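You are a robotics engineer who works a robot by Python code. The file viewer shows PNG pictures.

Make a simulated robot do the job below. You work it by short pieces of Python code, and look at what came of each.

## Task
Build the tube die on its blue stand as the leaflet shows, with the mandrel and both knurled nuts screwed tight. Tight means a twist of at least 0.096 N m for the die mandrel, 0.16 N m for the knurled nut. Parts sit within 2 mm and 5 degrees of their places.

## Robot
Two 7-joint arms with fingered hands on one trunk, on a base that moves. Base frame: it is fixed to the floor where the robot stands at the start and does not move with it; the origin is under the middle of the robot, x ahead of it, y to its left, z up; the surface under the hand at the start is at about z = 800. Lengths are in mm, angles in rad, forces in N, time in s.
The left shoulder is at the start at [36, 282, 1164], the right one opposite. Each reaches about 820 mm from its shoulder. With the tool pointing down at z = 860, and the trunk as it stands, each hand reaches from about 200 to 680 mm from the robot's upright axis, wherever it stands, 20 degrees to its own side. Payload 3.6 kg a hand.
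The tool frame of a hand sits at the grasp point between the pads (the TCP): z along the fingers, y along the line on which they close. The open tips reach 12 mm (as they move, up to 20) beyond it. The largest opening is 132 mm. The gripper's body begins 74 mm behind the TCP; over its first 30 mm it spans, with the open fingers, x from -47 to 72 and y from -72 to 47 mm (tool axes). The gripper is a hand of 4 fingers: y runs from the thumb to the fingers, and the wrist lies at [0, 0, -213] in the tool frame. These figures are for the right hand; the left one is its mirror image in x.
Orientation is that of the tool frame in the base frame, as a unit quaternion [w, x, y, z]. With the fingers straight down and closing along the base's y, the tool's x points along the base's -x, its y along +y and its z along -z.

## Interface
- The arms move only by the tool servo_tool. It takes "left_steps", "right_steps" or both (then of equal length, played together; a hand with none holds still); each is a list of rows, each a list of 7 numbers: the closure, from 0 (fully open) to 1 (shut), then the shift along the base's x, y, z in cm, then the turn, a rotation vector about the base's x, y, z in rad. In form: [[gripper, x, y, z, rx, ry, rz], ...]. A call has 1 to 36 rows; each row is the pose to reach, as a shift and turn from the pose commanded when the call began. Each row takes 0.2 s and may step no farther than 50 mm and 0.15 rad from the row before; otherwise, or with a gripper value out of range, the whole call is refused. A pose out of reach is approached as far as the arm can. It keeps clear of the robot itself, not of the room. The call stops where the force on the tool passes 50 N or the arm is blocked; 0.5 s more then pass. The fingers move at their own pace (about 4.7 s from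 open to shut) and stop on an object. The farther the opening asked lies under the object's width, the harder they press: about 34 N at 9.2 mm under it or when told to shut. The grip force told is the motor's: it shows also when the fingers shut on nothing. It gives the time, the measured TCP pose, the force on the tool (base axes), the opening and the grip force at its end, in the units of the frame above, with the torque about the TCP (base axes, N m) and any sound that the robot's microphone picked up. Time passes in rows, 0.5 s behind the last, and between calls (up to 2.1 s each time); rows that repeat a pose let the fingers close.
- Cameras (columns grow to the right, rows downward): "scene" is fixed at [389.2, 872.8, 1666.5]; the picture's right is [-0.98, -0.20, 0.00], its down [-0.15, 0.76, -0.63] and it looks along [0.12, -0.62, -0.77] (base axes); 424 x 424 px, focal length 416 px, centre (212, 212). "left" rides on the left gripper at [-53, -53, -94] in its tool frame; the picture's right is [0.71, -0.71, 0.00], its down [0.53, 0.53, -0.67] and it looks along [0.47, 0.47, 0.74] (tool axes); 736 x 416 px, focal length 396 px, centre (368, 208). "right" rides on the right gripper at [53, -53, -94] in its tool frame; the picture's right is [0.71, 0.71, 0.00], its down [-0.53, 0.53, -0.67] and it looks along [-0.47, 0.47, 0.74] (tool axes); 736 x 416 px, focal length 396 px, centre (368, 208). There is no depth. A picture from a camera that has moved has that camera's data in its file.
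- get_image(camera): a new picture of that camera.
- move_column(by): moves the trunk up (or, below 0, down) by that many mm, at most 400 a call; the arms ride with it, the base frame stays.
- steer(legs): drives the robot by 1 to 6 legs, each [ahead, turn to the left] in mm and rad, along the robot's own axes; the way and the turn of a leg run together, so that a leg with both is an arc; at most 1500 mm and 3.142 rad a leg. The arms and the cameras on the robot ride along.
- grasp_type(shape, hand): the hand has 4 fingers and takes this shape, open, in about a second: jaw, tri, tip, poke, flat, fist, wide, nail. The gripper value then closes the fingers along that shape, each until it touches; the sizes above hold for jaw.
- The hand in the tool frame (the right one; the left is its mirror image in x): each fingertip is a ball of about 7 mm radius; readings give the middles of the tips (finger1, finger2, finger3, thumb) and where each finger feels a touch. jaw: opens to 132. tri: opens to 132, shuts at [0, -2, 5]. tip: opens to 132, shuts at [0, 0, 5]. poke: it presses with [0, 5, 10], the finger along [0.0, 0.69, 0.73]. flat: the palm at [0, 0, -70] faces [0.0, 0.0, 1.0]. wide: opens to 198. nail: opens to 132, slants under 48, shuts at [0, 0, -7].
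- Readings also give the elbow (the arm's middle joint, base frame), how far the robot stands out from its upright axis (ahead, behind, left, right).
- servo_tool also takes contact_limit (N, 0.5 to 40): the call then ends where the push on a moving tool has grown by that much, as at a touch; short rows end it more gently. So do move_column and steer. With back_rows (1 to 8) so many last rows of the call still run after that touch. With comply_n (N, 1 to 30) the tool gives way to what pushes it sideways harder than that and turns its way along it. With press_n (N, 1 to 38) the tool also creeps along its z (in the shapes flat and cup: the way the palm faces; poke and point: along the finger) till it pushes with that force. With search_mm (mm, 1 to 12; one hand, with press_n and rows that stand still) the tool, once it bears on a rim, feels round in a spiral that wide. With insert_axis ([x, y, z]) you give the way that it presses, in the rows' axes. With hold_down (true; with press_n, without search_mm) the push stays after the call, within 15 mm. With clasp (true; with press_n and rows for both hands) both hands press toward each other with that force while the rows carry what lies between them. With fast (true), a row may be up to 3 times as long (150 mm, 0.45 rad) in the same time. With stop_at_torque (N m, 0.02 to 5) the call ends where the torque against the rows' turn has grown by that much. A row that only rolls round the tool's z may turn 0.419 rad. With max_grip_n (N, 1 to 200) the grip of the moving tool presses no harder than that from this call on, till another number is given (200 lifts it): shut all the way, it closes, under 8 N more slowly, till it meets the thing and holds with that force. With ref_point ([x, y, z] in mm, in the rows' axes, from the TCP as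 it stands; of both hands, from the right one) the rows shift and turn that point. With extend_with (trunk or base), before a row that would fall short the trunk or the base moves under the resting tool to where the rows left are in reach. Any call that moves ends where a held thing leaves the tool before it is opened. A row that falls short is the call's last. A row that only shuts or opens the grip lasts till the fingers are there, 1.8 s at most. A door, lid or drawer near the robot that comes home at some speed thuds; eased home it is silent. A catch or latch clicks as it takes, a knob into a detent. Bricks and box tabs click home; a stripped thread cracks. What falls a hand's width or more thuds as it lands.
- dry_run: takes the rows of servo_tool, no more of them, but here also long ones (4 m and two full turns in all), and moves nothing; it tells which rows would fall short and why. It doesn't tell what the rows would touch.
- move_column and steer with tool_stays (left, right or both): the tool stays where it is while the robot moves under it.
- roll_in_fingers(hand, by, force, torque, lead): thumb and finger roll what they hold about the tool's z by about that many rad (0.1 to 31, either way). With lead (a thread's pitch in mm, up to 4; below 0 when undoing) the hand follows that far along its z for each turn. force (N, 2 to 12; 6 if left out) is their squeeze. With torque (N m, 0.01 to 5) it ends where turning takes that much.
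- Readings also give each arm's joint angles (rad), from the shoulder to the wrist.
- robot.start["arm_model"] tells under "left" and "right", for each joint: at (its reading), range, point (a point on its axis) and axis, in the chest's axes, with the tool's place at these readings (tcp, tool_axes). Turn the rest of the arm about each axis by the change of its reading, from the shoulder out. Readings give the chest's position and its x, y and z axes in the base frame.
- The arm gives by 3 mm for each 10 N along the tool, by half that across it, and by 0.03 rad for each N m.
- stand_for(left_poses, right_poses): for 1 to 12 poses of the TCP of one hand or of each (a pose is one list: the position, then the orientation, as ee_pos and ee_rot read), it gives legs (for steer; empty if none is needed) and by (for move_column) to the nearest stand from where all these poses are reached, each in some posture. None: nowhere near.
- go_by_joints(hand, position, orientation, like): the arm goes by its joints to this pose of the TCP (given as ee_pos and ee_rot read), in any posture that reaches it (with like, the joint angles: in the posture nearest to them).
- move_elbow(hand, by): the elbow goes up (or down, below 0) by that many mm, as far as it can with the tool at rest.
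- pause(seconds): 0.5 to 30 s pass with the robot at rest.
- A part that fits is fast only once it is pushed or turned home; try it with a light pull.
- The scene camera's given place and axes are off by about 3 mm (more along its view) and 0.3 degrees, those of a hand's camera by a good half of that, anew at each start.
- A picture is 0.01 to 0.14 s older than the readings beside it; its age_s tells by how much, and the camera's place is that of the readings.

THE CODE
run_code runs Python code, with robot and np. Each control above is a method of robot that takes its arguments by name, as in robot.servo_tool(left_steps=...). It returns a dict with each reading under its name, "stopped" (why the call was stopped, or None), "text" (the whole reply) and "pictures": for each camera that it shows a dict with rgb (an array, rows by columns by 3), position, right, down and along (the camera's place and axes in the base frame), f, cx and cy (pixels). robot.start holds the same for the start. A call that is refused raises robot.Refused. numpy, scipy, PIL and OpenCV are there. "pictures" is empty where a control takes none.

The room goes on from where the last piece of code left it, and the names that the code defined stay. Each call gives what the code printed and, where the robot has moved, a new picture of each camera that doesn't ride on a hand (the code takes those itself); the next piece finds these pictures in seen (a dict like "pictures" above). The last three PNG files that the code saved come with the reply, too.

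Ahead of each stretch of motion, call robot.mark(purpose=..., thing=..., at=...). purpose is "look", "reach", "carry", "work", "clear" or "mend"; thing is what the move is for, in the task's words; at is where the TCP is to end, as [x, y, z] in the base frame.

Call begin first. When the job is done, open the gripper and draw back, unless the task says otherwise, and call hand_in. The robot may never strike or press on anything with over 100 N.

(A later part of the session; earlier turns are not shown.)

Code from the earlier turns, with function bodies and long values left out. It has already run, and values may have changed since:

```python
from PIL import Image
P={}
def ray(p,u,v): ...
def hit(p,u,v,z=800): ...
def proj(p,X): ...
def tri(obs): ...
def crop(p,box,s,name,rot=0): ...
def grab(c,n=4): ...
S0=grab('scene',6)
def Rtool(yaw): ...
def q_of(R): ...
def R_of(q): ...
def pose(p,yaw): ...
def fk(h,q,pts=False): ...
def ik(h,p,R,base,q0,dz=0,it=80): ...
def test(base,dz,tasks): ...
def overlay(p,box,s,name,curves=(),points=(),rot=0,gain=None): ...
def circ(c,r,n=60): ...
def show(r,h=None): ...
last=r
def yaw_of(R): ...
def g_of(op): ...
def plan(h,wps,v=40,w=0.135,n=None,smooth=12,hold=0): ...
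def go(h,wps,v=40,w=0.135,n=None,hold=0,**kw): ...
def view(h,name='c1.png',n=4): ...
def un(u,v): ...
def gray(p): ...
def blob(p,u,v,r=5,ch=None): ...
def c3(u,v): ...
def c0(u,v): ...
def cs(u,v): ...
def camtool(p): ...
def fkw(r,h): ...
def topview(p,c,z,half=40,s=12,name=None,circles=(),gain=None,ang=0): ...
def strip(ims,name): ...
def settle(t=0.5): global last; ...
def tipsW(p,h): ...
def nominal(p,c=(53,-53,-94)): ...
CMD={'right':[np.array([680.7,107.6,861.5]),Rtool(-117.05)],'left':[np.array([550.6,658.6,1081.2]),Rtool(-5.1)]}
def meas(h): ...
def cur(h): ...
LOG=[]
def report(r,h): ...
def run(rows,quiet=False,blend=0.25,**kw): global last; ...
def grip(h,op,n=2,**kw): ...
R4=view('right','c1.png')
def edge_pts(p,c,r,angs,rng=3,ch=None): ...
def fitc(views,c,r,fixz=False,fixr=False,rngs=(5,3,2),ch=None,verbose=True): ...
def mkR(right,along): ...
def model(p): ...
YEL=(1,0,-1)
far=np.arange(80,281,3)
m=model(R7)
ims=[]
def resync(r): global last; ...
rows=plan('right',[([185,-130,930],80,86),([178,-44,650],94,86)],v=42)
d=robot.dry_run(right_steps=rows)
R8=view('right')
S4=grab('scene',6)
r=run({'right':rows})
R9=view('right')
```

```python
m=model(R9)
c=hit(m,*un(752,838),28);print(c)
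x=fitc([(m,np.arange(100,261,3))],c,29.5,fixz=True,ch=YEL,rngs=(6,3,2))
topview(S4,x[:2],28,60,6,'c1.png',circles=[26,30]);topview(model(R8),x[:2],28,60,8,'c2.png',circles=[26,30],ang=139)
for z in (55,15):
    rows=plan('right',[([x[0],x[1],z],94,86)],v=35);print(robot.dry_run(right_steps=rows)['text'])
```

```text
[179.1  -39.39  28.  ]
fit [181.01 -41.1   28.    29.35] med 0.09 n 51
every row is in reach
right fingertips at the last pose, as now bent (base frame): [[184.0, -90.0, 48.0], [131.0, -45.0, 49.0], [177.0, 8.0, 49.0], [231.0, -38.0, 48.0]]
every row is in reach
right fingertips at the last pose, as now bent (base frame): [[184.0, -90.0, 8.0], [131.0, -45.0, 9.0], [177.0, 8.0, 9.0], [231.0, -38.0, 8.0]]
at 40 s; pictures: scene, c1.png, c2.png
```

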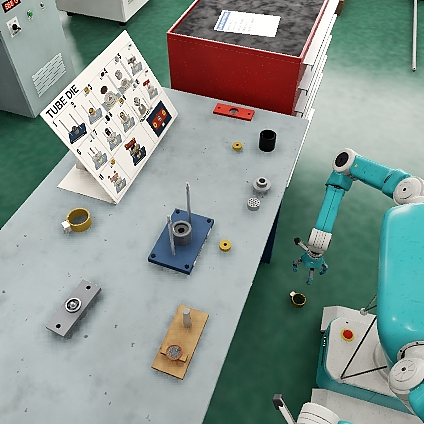

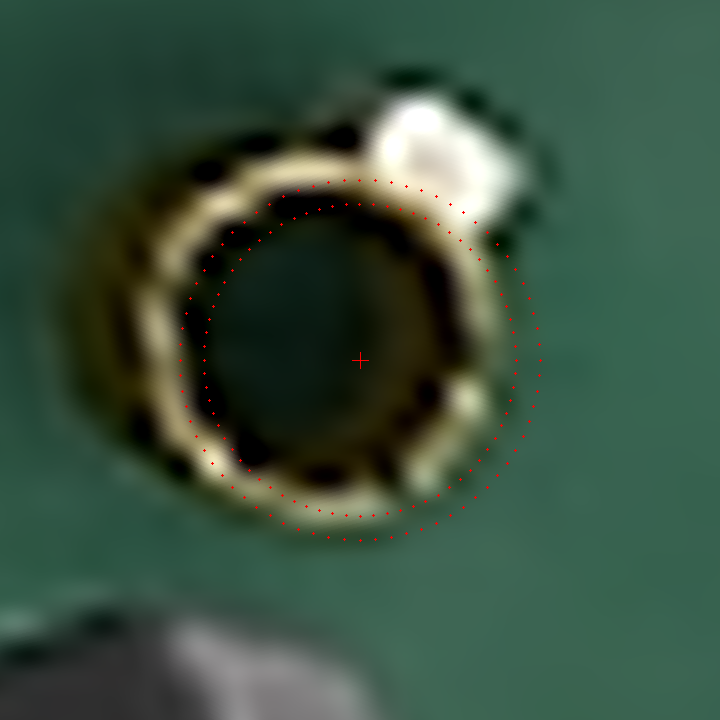

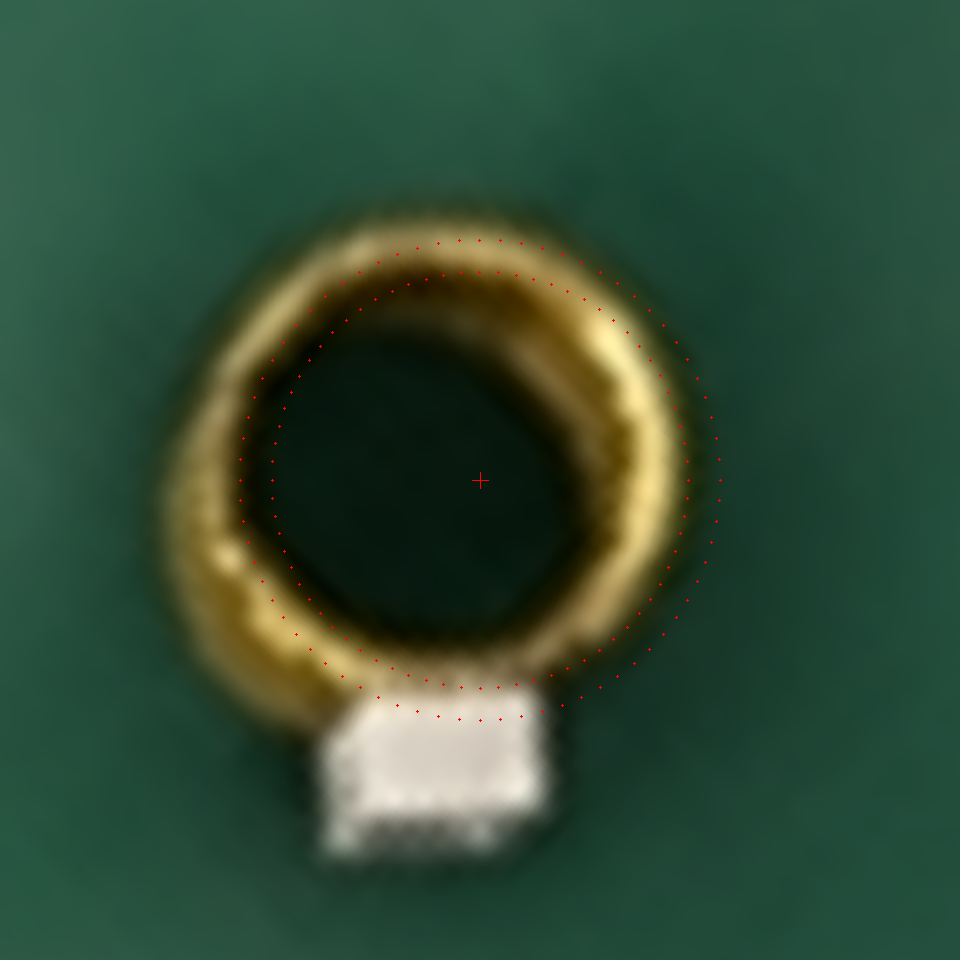

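```python
robot.mark(purpose='mend',thing='fallen heater band',at=[181,-41,48])
go('right',[([181,-41,48],96,78)],v=32,contact_limit=None) if False else go('right',[([181,-41,48],96,78)],v=32)
R10=view('right');print(camtool(R10))
m=model(R10)
x=fitc([(m,far)],[181,-41,28],29.5,fixr=True,ch=YEL,rngs=(10,4,2))
xi=fitc([(m,np.arange(-50,51,3))],x[:3]-[0,0,1.2],25.8,fixr=True,ch=(-1,0,1),rngs=(4,2))
xb=fitc([(m,np.arange(110,251,3))],x[:3]-[0,0,27],25.8,fixr=True,ch=(-1,0,1),rngs=(8,4,2))
topview(m,x[:2],x[2],50,10,'c2.png',circles=[25.8,29.5],ang=141)
```

```text
right t 42.4 stop None pos [180.3, -41.6, 46.8] est [180.8 -41.2  47.7] yaw 96.5 z [1. 1.] F [0.1, 0.5, -0.5] T [-0.01, 0.0, -0.03] op 79.0 gf 0.1 q [0.92, 0.602, -1.639, 1.105, 0.777, -0.62, -2.126]
   tips [[46.0, -0.7, 5.4], [0.0, 46.1, 5.9], [-45.6, 0.6, 4.9], [-0.3, -45.5, 6.2]]
(array([ 53.23, -52.63, -93.6 ]), array([ 0.71,  0.7 , -0.  ]), array([-0.47,  0.47,  0.74]))
fit [181.88 -41.07  27.76  29.5 ] med 0.1 n 67
fit [181.67 -40.78  26.35  25.8 ] med 0.09 n 34
fit [182.36 -42.04   2.4   25.8 ] med 0.1 n 27
at 42 s; pictures: scene, c1.png, c2.png
```

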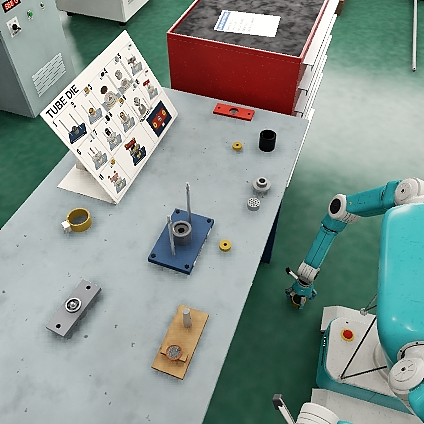

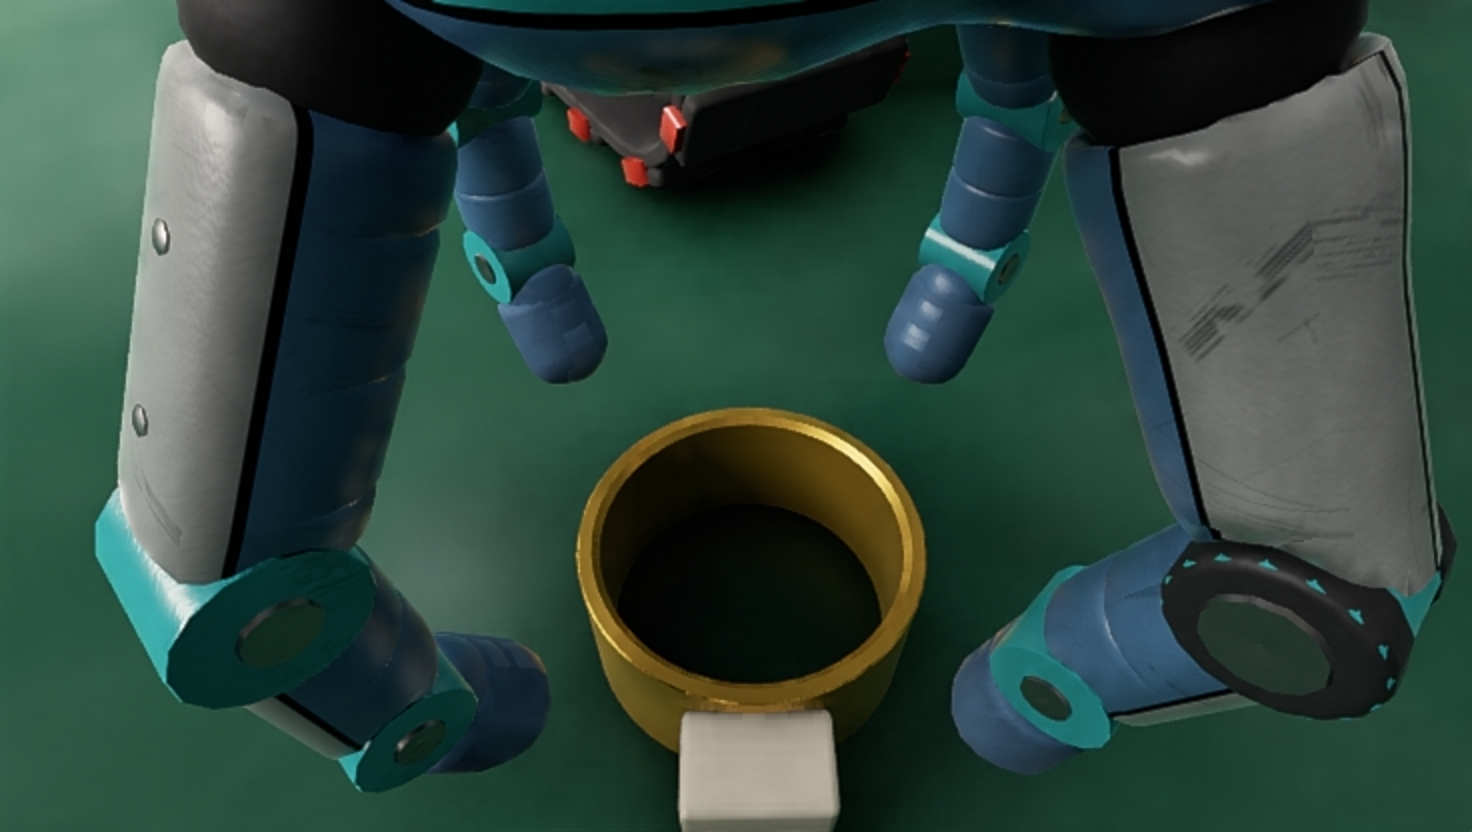

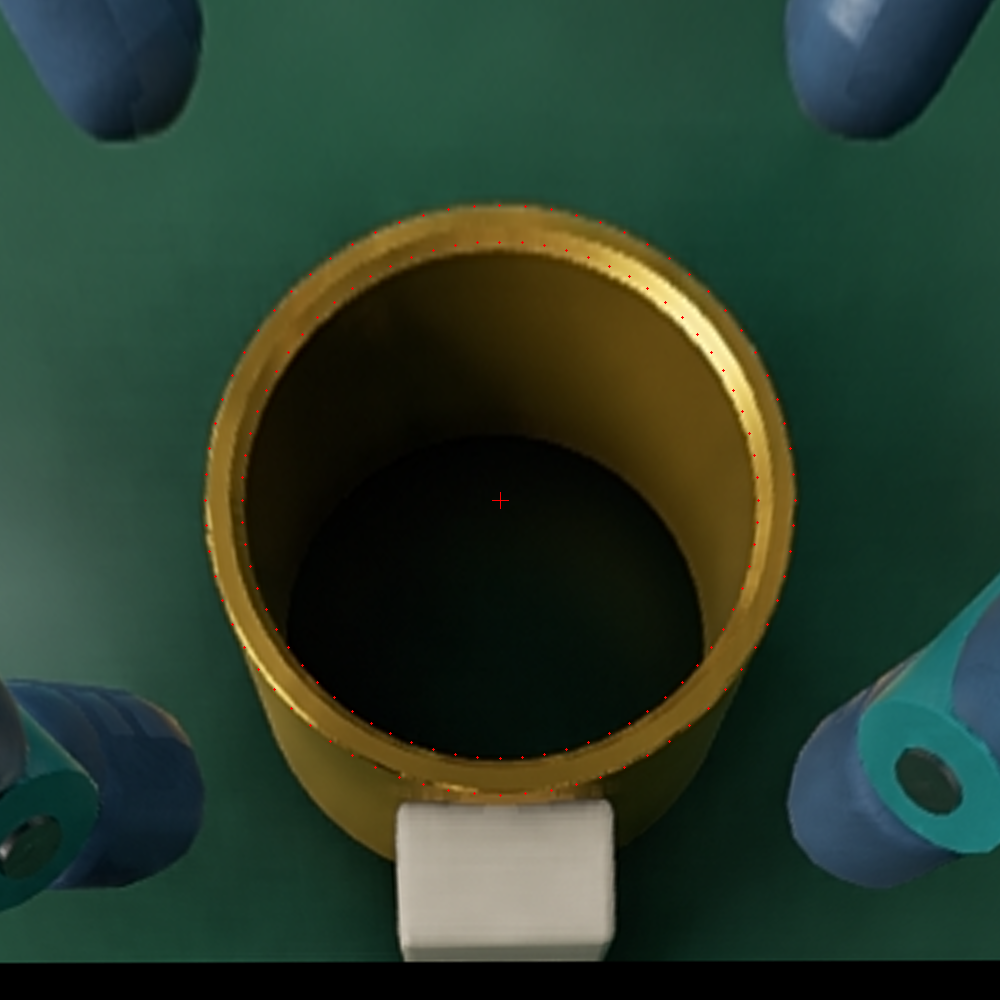

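```python
def ring_in_tool(p,guess=(0,0,-10),verbose=True):
    m=model(p);e,R=p['ee']
    x=fitc([(m,far)],e+R.apply(guess),29.5,fixr=True,ch=YEL,rngs=(12,6,3,2),verbose=verbose)
    t=R.inv().apply(x[:3]-e);print('ring top in tool',t);return t
robot.mark(purpose='mend',thing='fallen heater band',at=[181.8,-41.1,17])
go('right',[([181.8,-41.1,17],96.7,72)],v=12)
R11=view('right','c1.png')
grip('right',0,1,max_grip_n=25)
R12=view('right','c2.png');ring_in_tool(R12)
go('right',[([181.8,-41.1,32],None,None)],v=5,hold=2)
R13=view('right','c3.png');ring_in_tool(R13)
```

```text
right t 43.5 stop None pos [180.3, -40.0, 15.8] est [181.4 -40.8  16.7] yaw 96.9 z [-1.  1.] F [-0.2, -1.2, -0.1] T [-0.03, -0.04, 0.04] op 71.9 gf 0.0 q [0.899, 0.478, -1.658, 0.85, 0.909, -0.515, -2.286]
   tips [[42.1, 0.1, 4.9], [-0.4, 41.7, 4.9], [-42.2, 0.1, 5.4], [0.6, -42.8, 4.1]]
right t 45.1 stop None pos [180.4, -39.8, 15.7] est [181.4 -40.8  16.7] yaw 96.9 z [-1.  1.] F [-0.6, -0.3, 0.2] T [0.0, 0.03, 0.0] op 52.9 gf 25.0 q [0.899, 0.476, -1.658, 0.85, 0.909, -0.513, -2.286]
   tips [[30.4, -0.1, 3.8], [-0.1, 33.0, 4.6], [-34.3, 0.3, 5.6], [0.3, -32.3, 3.7]]
   EXTRA {'left_mean force': [-0.17, -0.09, 0.06], 'right_mean force': [0.01, -0.04, 0.21], 'right_touch': [[27.5, 1.0, 3.8], [-1.1, 29.8, 4.8], [-30.4, 0.8, 4.7], [-1.2, -27.0, 3.8]]}
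fit [181.3  -39.85  29.87  29.5 ] med 0.11 n 67
ring top in tool [ -0.99   0.01 -13.17]
right t 47.0 stop None pos [183.5, -42.0, 30.4] est [182.2 -41.3  31.6] yaw 96.9 z [-1.  1.] F [0.0, 0.0, -1.6] T [0.01, 0.02, 0.0] op 53.4 gf 25.3 q [0.915, 0.541, -1.651, 0.977, 0.845, -0.564, -2.21]
   tips [[30.4, -0.1, 3.8], [-0.1, 33.0, 4.6], [-34.3, 0.3, 5.6], [0.3, -32.3, 3.7]]
   EXTRA {'left_mean force': [0.04, -0.09, -0.1], 'right_mean force': [0.34, 0.2, -1.11], 'right_touch': [[27.6, 1.4, 4.2], [-0.7, 30.9, 5.5], [-30.8, 1.8, 5.7], [-0.3, -28.4, 4.3]]}
fit [181.98 -40.21  44.69  29.5 ] med 0.2 n 67
ring top in tool [ -1.14   0.12 -13.09]
at 47 s; pictures: scene, c1.png, c2.png, c3.png
```

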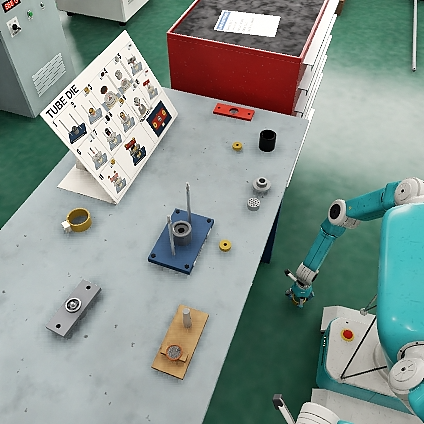

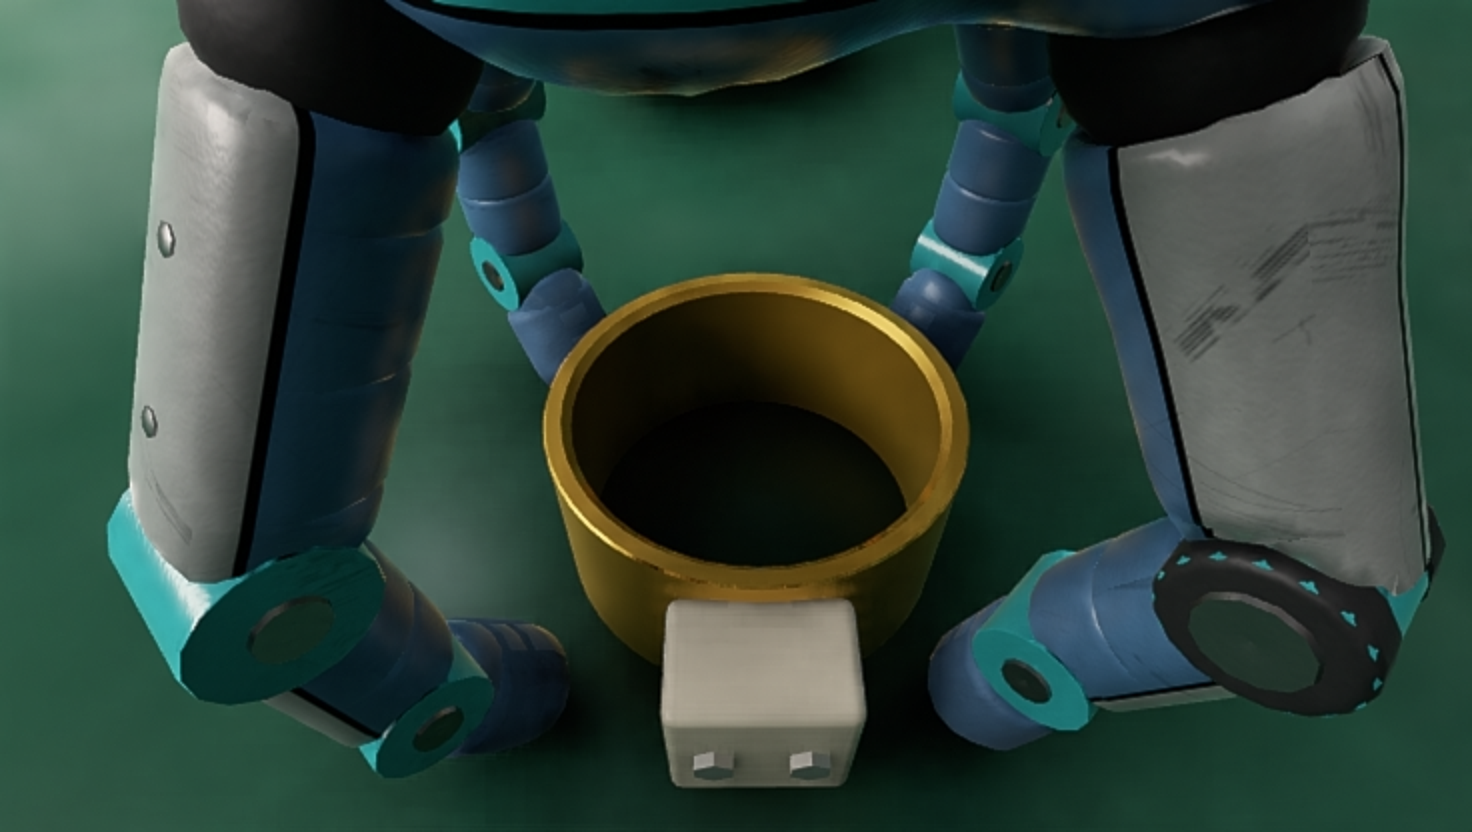

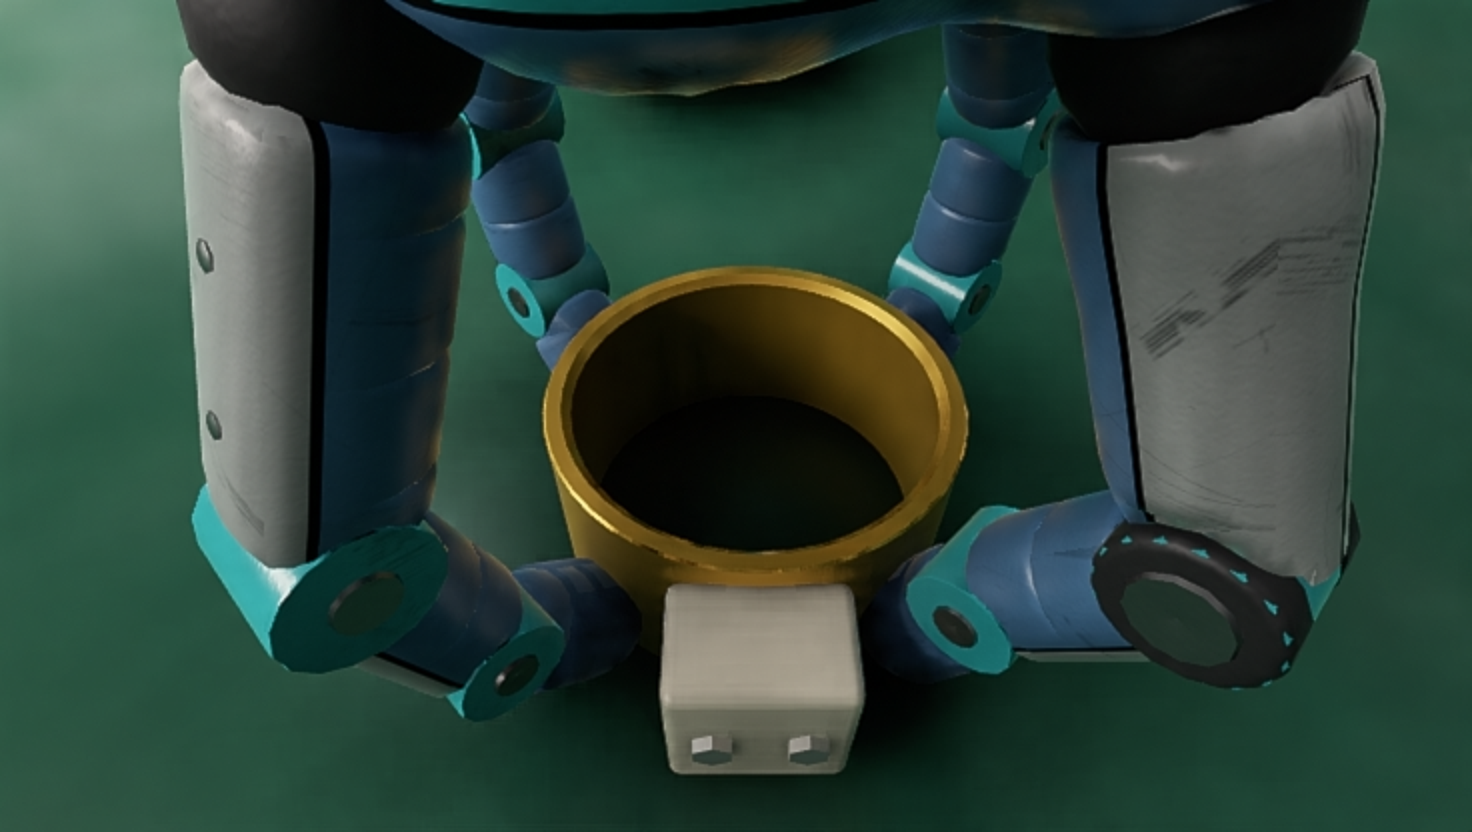

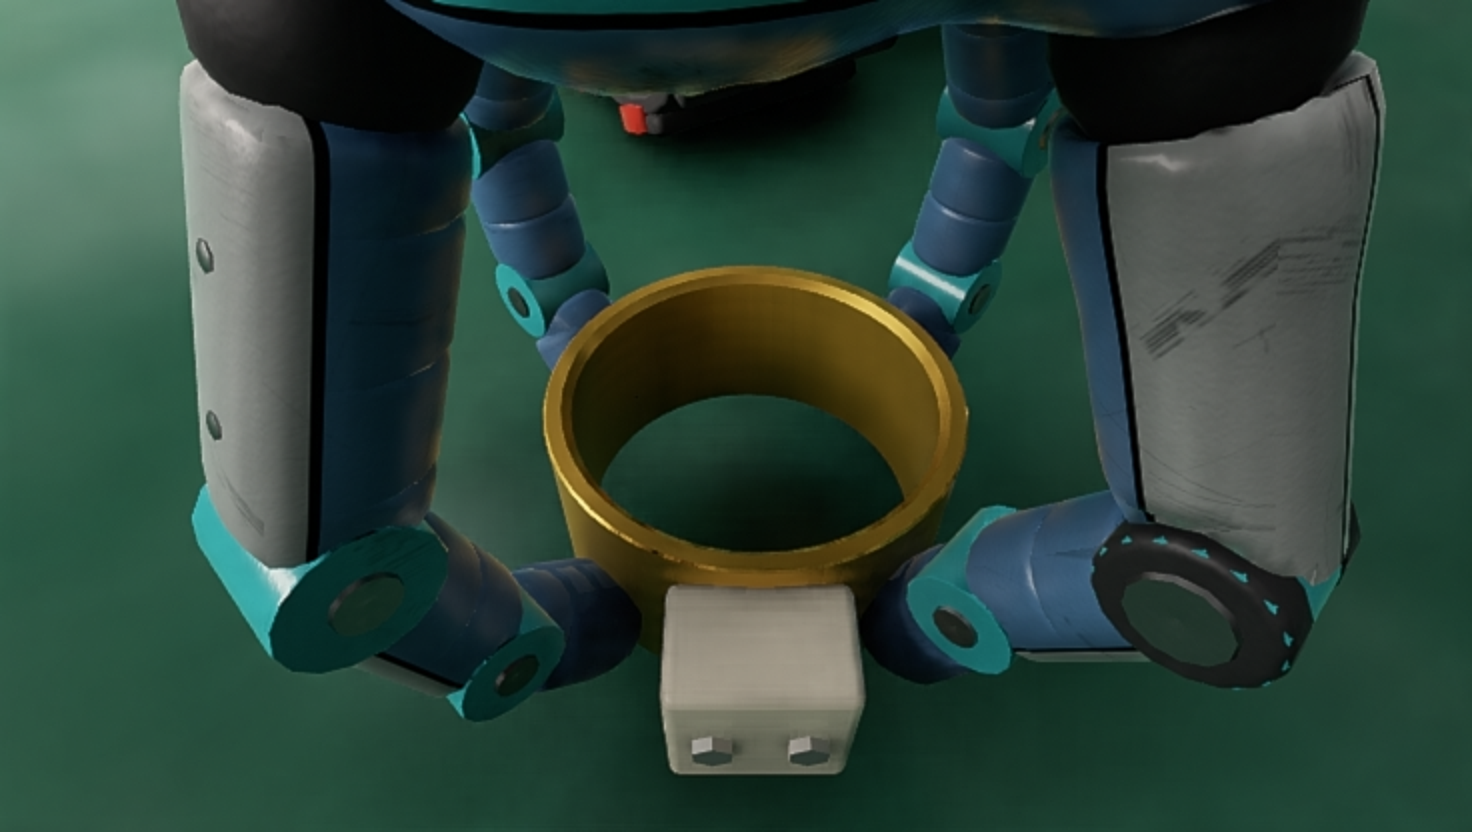

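```python
p=view('right');ring_in_tool(p)
a=Image.fromarray(R4['rgb']).crop((290,0,420,125)).resize((715,687),Image.BICUBIC).rotate(180)
b=Image.fromarray(R11['rgb']).crop((290,15,420,140)).resize((715,687),Image.BICUBIC).rotate(180)
strip([a,b],'c2.png')
robot.mark(purpose='mend',thing='fallen heater band',at=[182,-41,250])
go('right',[([182,-41,130],None,None)],v=18)
p=view('right');t=ring_in_tool(p)
```

```text
fit [182.   -40.24  44.71  29.5 ] med 0.2 n 67
ring top in tool [ -1.12   0.1  -13.11]
right t 48.9 stop None pos [181.4, -40.7, 129.7] est [181.8 -40.9 129.9] yaw 96.9 z [-3.  3.] F [0.3, -0.9, -1.6] T [-0.02, -0.01, -0.02] op 53.4 gf 24.7 q [0.991, 0.827, -1.611, 1.555, 0.702, -0.827, -1.986]
   tips [[30.4, -0.1, 3.8], [-0.1, 33.0, 4.6], [-34.3, 0.3, 5.6], [0.3, -32.3, 3.7]]
   EXTRA {'right_touch': [[27.2, 0.6, 4.1], [-0.6, 29.8, 5.5], [-31.1, 1.8, 4.7], [-1.6, -28.3, 4.1]]}
fit [181.37 -39.64 142.94  29.5 ] med 0.19 n 66
ring top in tool [ -1.35   0.33 -13.02]
at 49 s; pictures: scene, c2.png, c1.png
```

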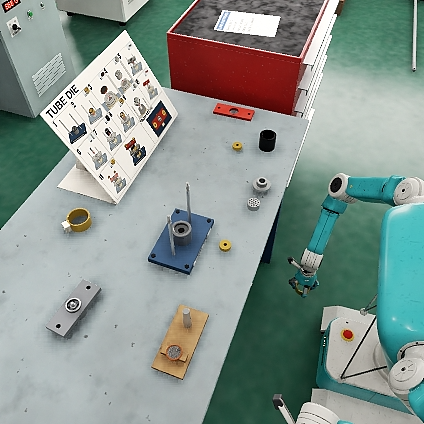

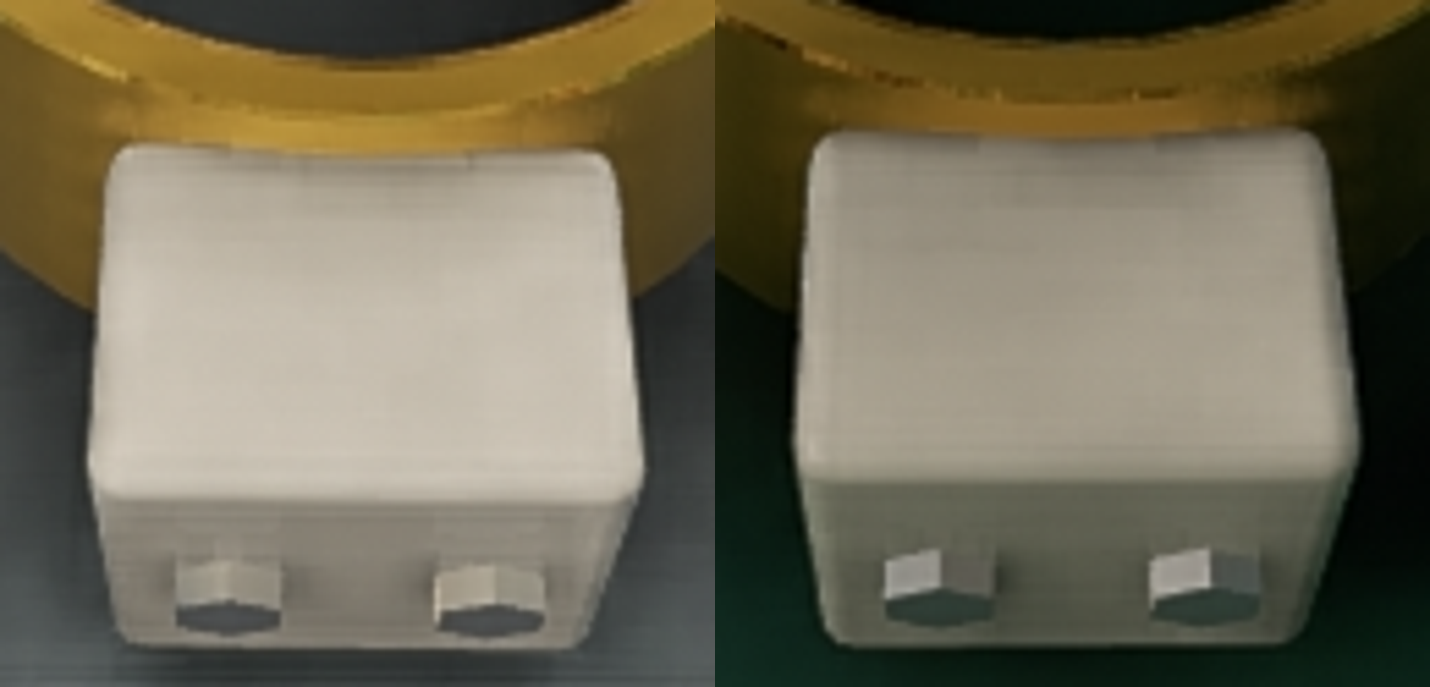

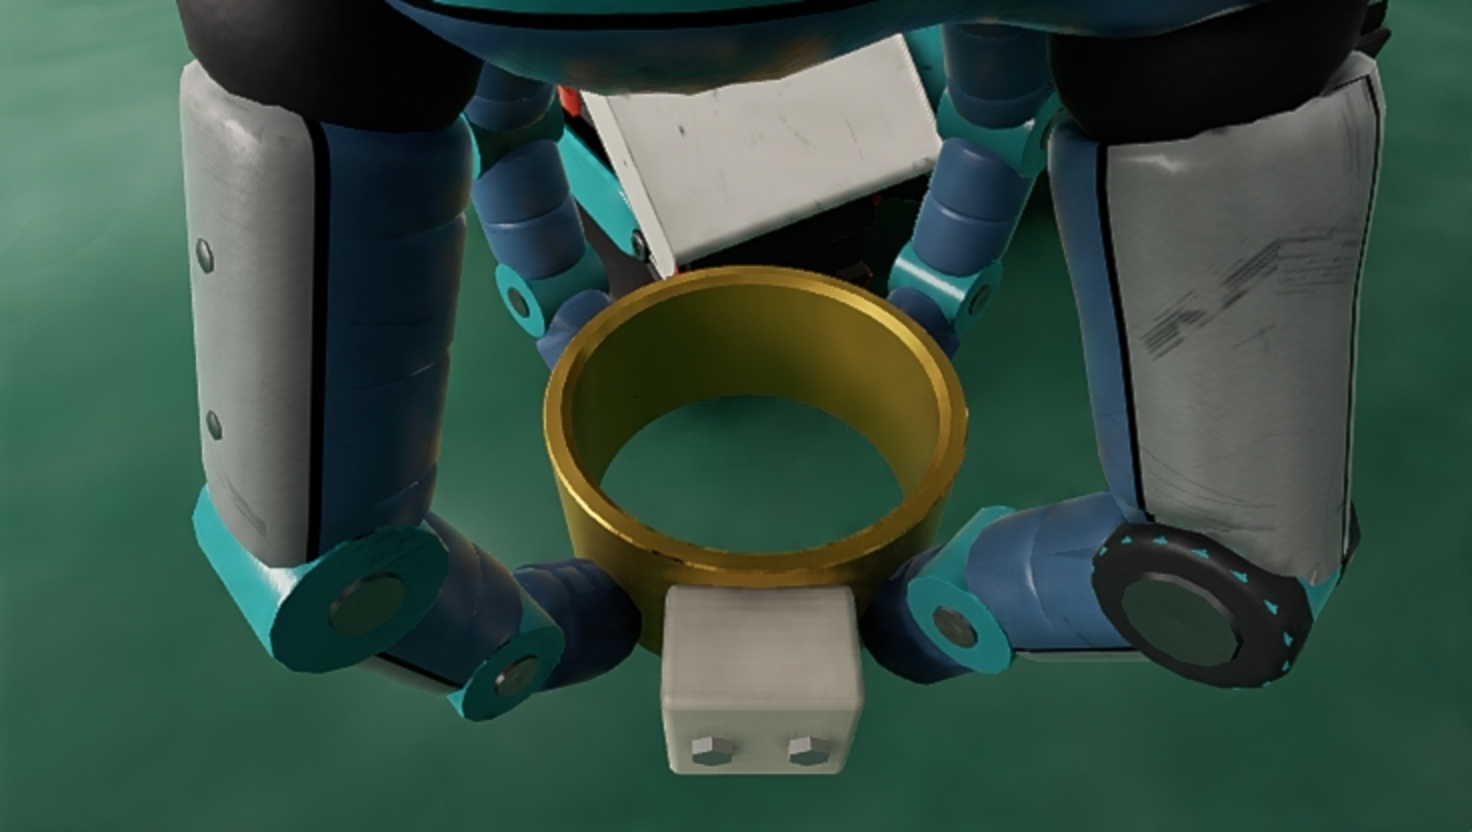

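```python
robot.mark(purpose='mend',thing='fallen heater band',at=[272,314,1015])
resync(robot.move_column(by=400))
p=view('right');t=ring_in_tool(p)
if abs(t[2]+13)<1.5:
    rows=plan('right',[([185,10,850],20,None),([272,314,1015],-55.5,None)],v=24,w=.11)
    d=robot.dry_run(right_steps=rows);print(len(rows),d['text'])
    if 'every row' in d['text']:
        run({'right':rows});R14=view('right');t=ring_in_tool(R14)
```

```text
t 54.3 stop None base [-142.3, 253.9, -0.093] trunk [-437.0, 239.0] L [247.8, 684.2, 1082.2] [0.9, 824.4, 1242.4] R [182.2, -40.4, 529.1] [56.4, -184.3, 967.3] None
fit [181.68 -39.16 541.67  29.5 ] med 0.2 n 67
ring top in tool [ -1.36   0.29 -12.57]
30 every row is in reach
right fingertips at the last pose, as now bent (base frame): [[255.0, 338.0, 1012.0], [299.0, 332.0, 1011.0], [291.0, 285.0, 1012.0], [246.0, 296.0, 1011.0]]
right t 60.8 stop None pos [272.6, 312.5, 1014.8] est [ 272.2  313.6 1015. ] yaw -55.5 z [6. 3.] F [-0.2, 0.4, -1.3] T [-0.01, -0.03, 0.02] op 53.2 gf 25.3 q [1.632, 0.091, -1.058, 1.255, 1.468, -1.759, 0.761]
   tips [[31.3, 0.0, 4.8], [0.1, 32.9, 4.0], [-34.4, 0.1, 3.6], [0.3, -32.3, 3.7]]
   EXTRA {'right_touch': [[26.9, -0.6, 5.6], [-1.5, 30.0, 3.9], [-31.2, 1.7, 4.0], [-1.3, -27.4, 3.3]]}
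fit [ 273.13  312.68 1027.57   29.5 ] med 0.18 n 67
ring top in tool [ -1.34   0.3  -12.62]
at 61 s; pictures: scene, c1.png
```

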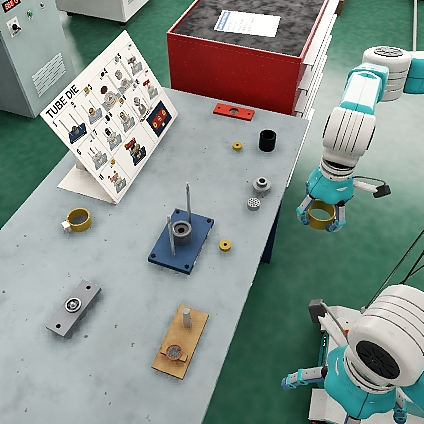

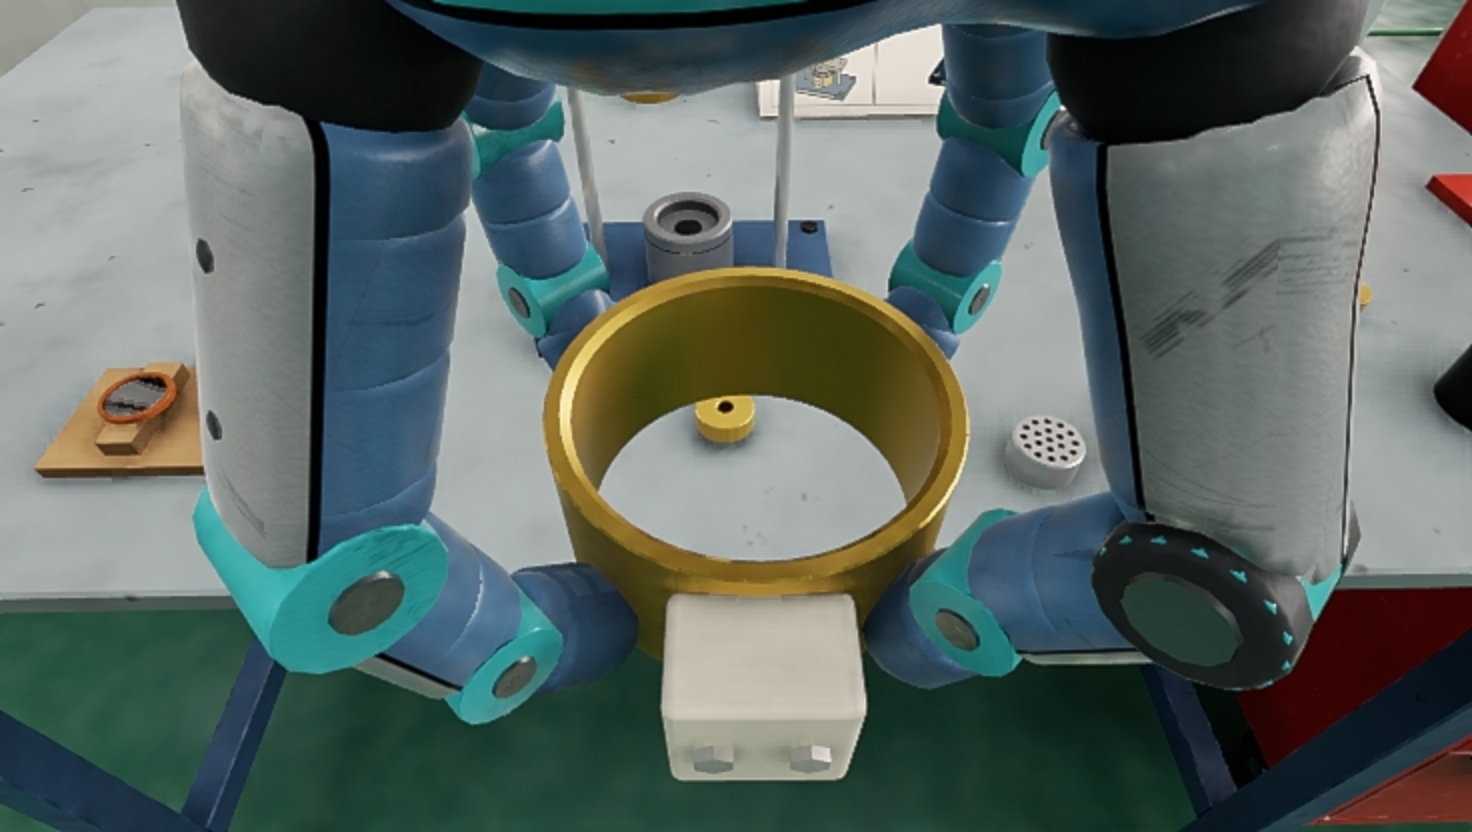

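```python
robot.mark(purpose='carry',thing='first heater band',at=[580.5,285,885])
resync(robot.steer(legs=[[305,0]]))
R15=view('right','c2.png');t=ring_in_tool(R15)
if abs(t[2]+12.6)<1.5:
    go('right',[([580.5,285,990],-55.5,None),([580.5,285,890],-55.5,None)],v=20)
    R16=view('right');t=ring_in_tool(R16);print(camtool(R15),camtool(R16))
```

```text
t 63.5 stop None base [165.8, 225.2, -0.098] trunk [-436.0, 240.0] L [548.1, 657.7, 1082.8] [304.0, 795.1, 1242.3] R [575.6, 285.6, 1015.3] [486.4, 15.1, 1174.6] None
fit [ 576.21  284.71 1028.08   29.5 ] med 0.2 n 67
ring top in tool [ -1.07   0.06 -12.78]
right t 65.6 stop None pos [581.7, 284.4, 888.7] est [580.8 284.8 889.7] yaw -55.4 z [1. 2.] F [-1.0, 0.3, -1.7] T [-0.01, 0.01, 0.06] op 53.3 gf 25.3 q [1.428, 0.03, -1.206, 1.199, 1.309, -1.587, 0.712]
   tips [[31.3, 0.0, 4.8], [0.1, 32.9, 4.0], [-34.4, 0.1, 3.6], [0.3, -32.3, 4.4]]
   EXTRA {'right_touch': [[26.7, -0.2, 4.7], [-0.9, 28.6, 3.5], [-31.4, 0.3, 4.4], [-1.4, -27.3, 3.9]]}
fit [580.92 284.   902.75  29.5 ] med 0.11 n 67
ring top in tool [ -0.76  -0.38 -13.08]
(array([ 53.4 , -54.  , -93.04]), array([0.71, 0.71, 0.  ]), array([-0.47,  0.47,  0.75])) (array([ 52.77, -54.34, -93.94]), array([ 0.71,  0.71, -0.  ]), array([-0.47,  0.47,  0.74]))
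at 66 s; pictures: scene, c2.png, c1.png
```

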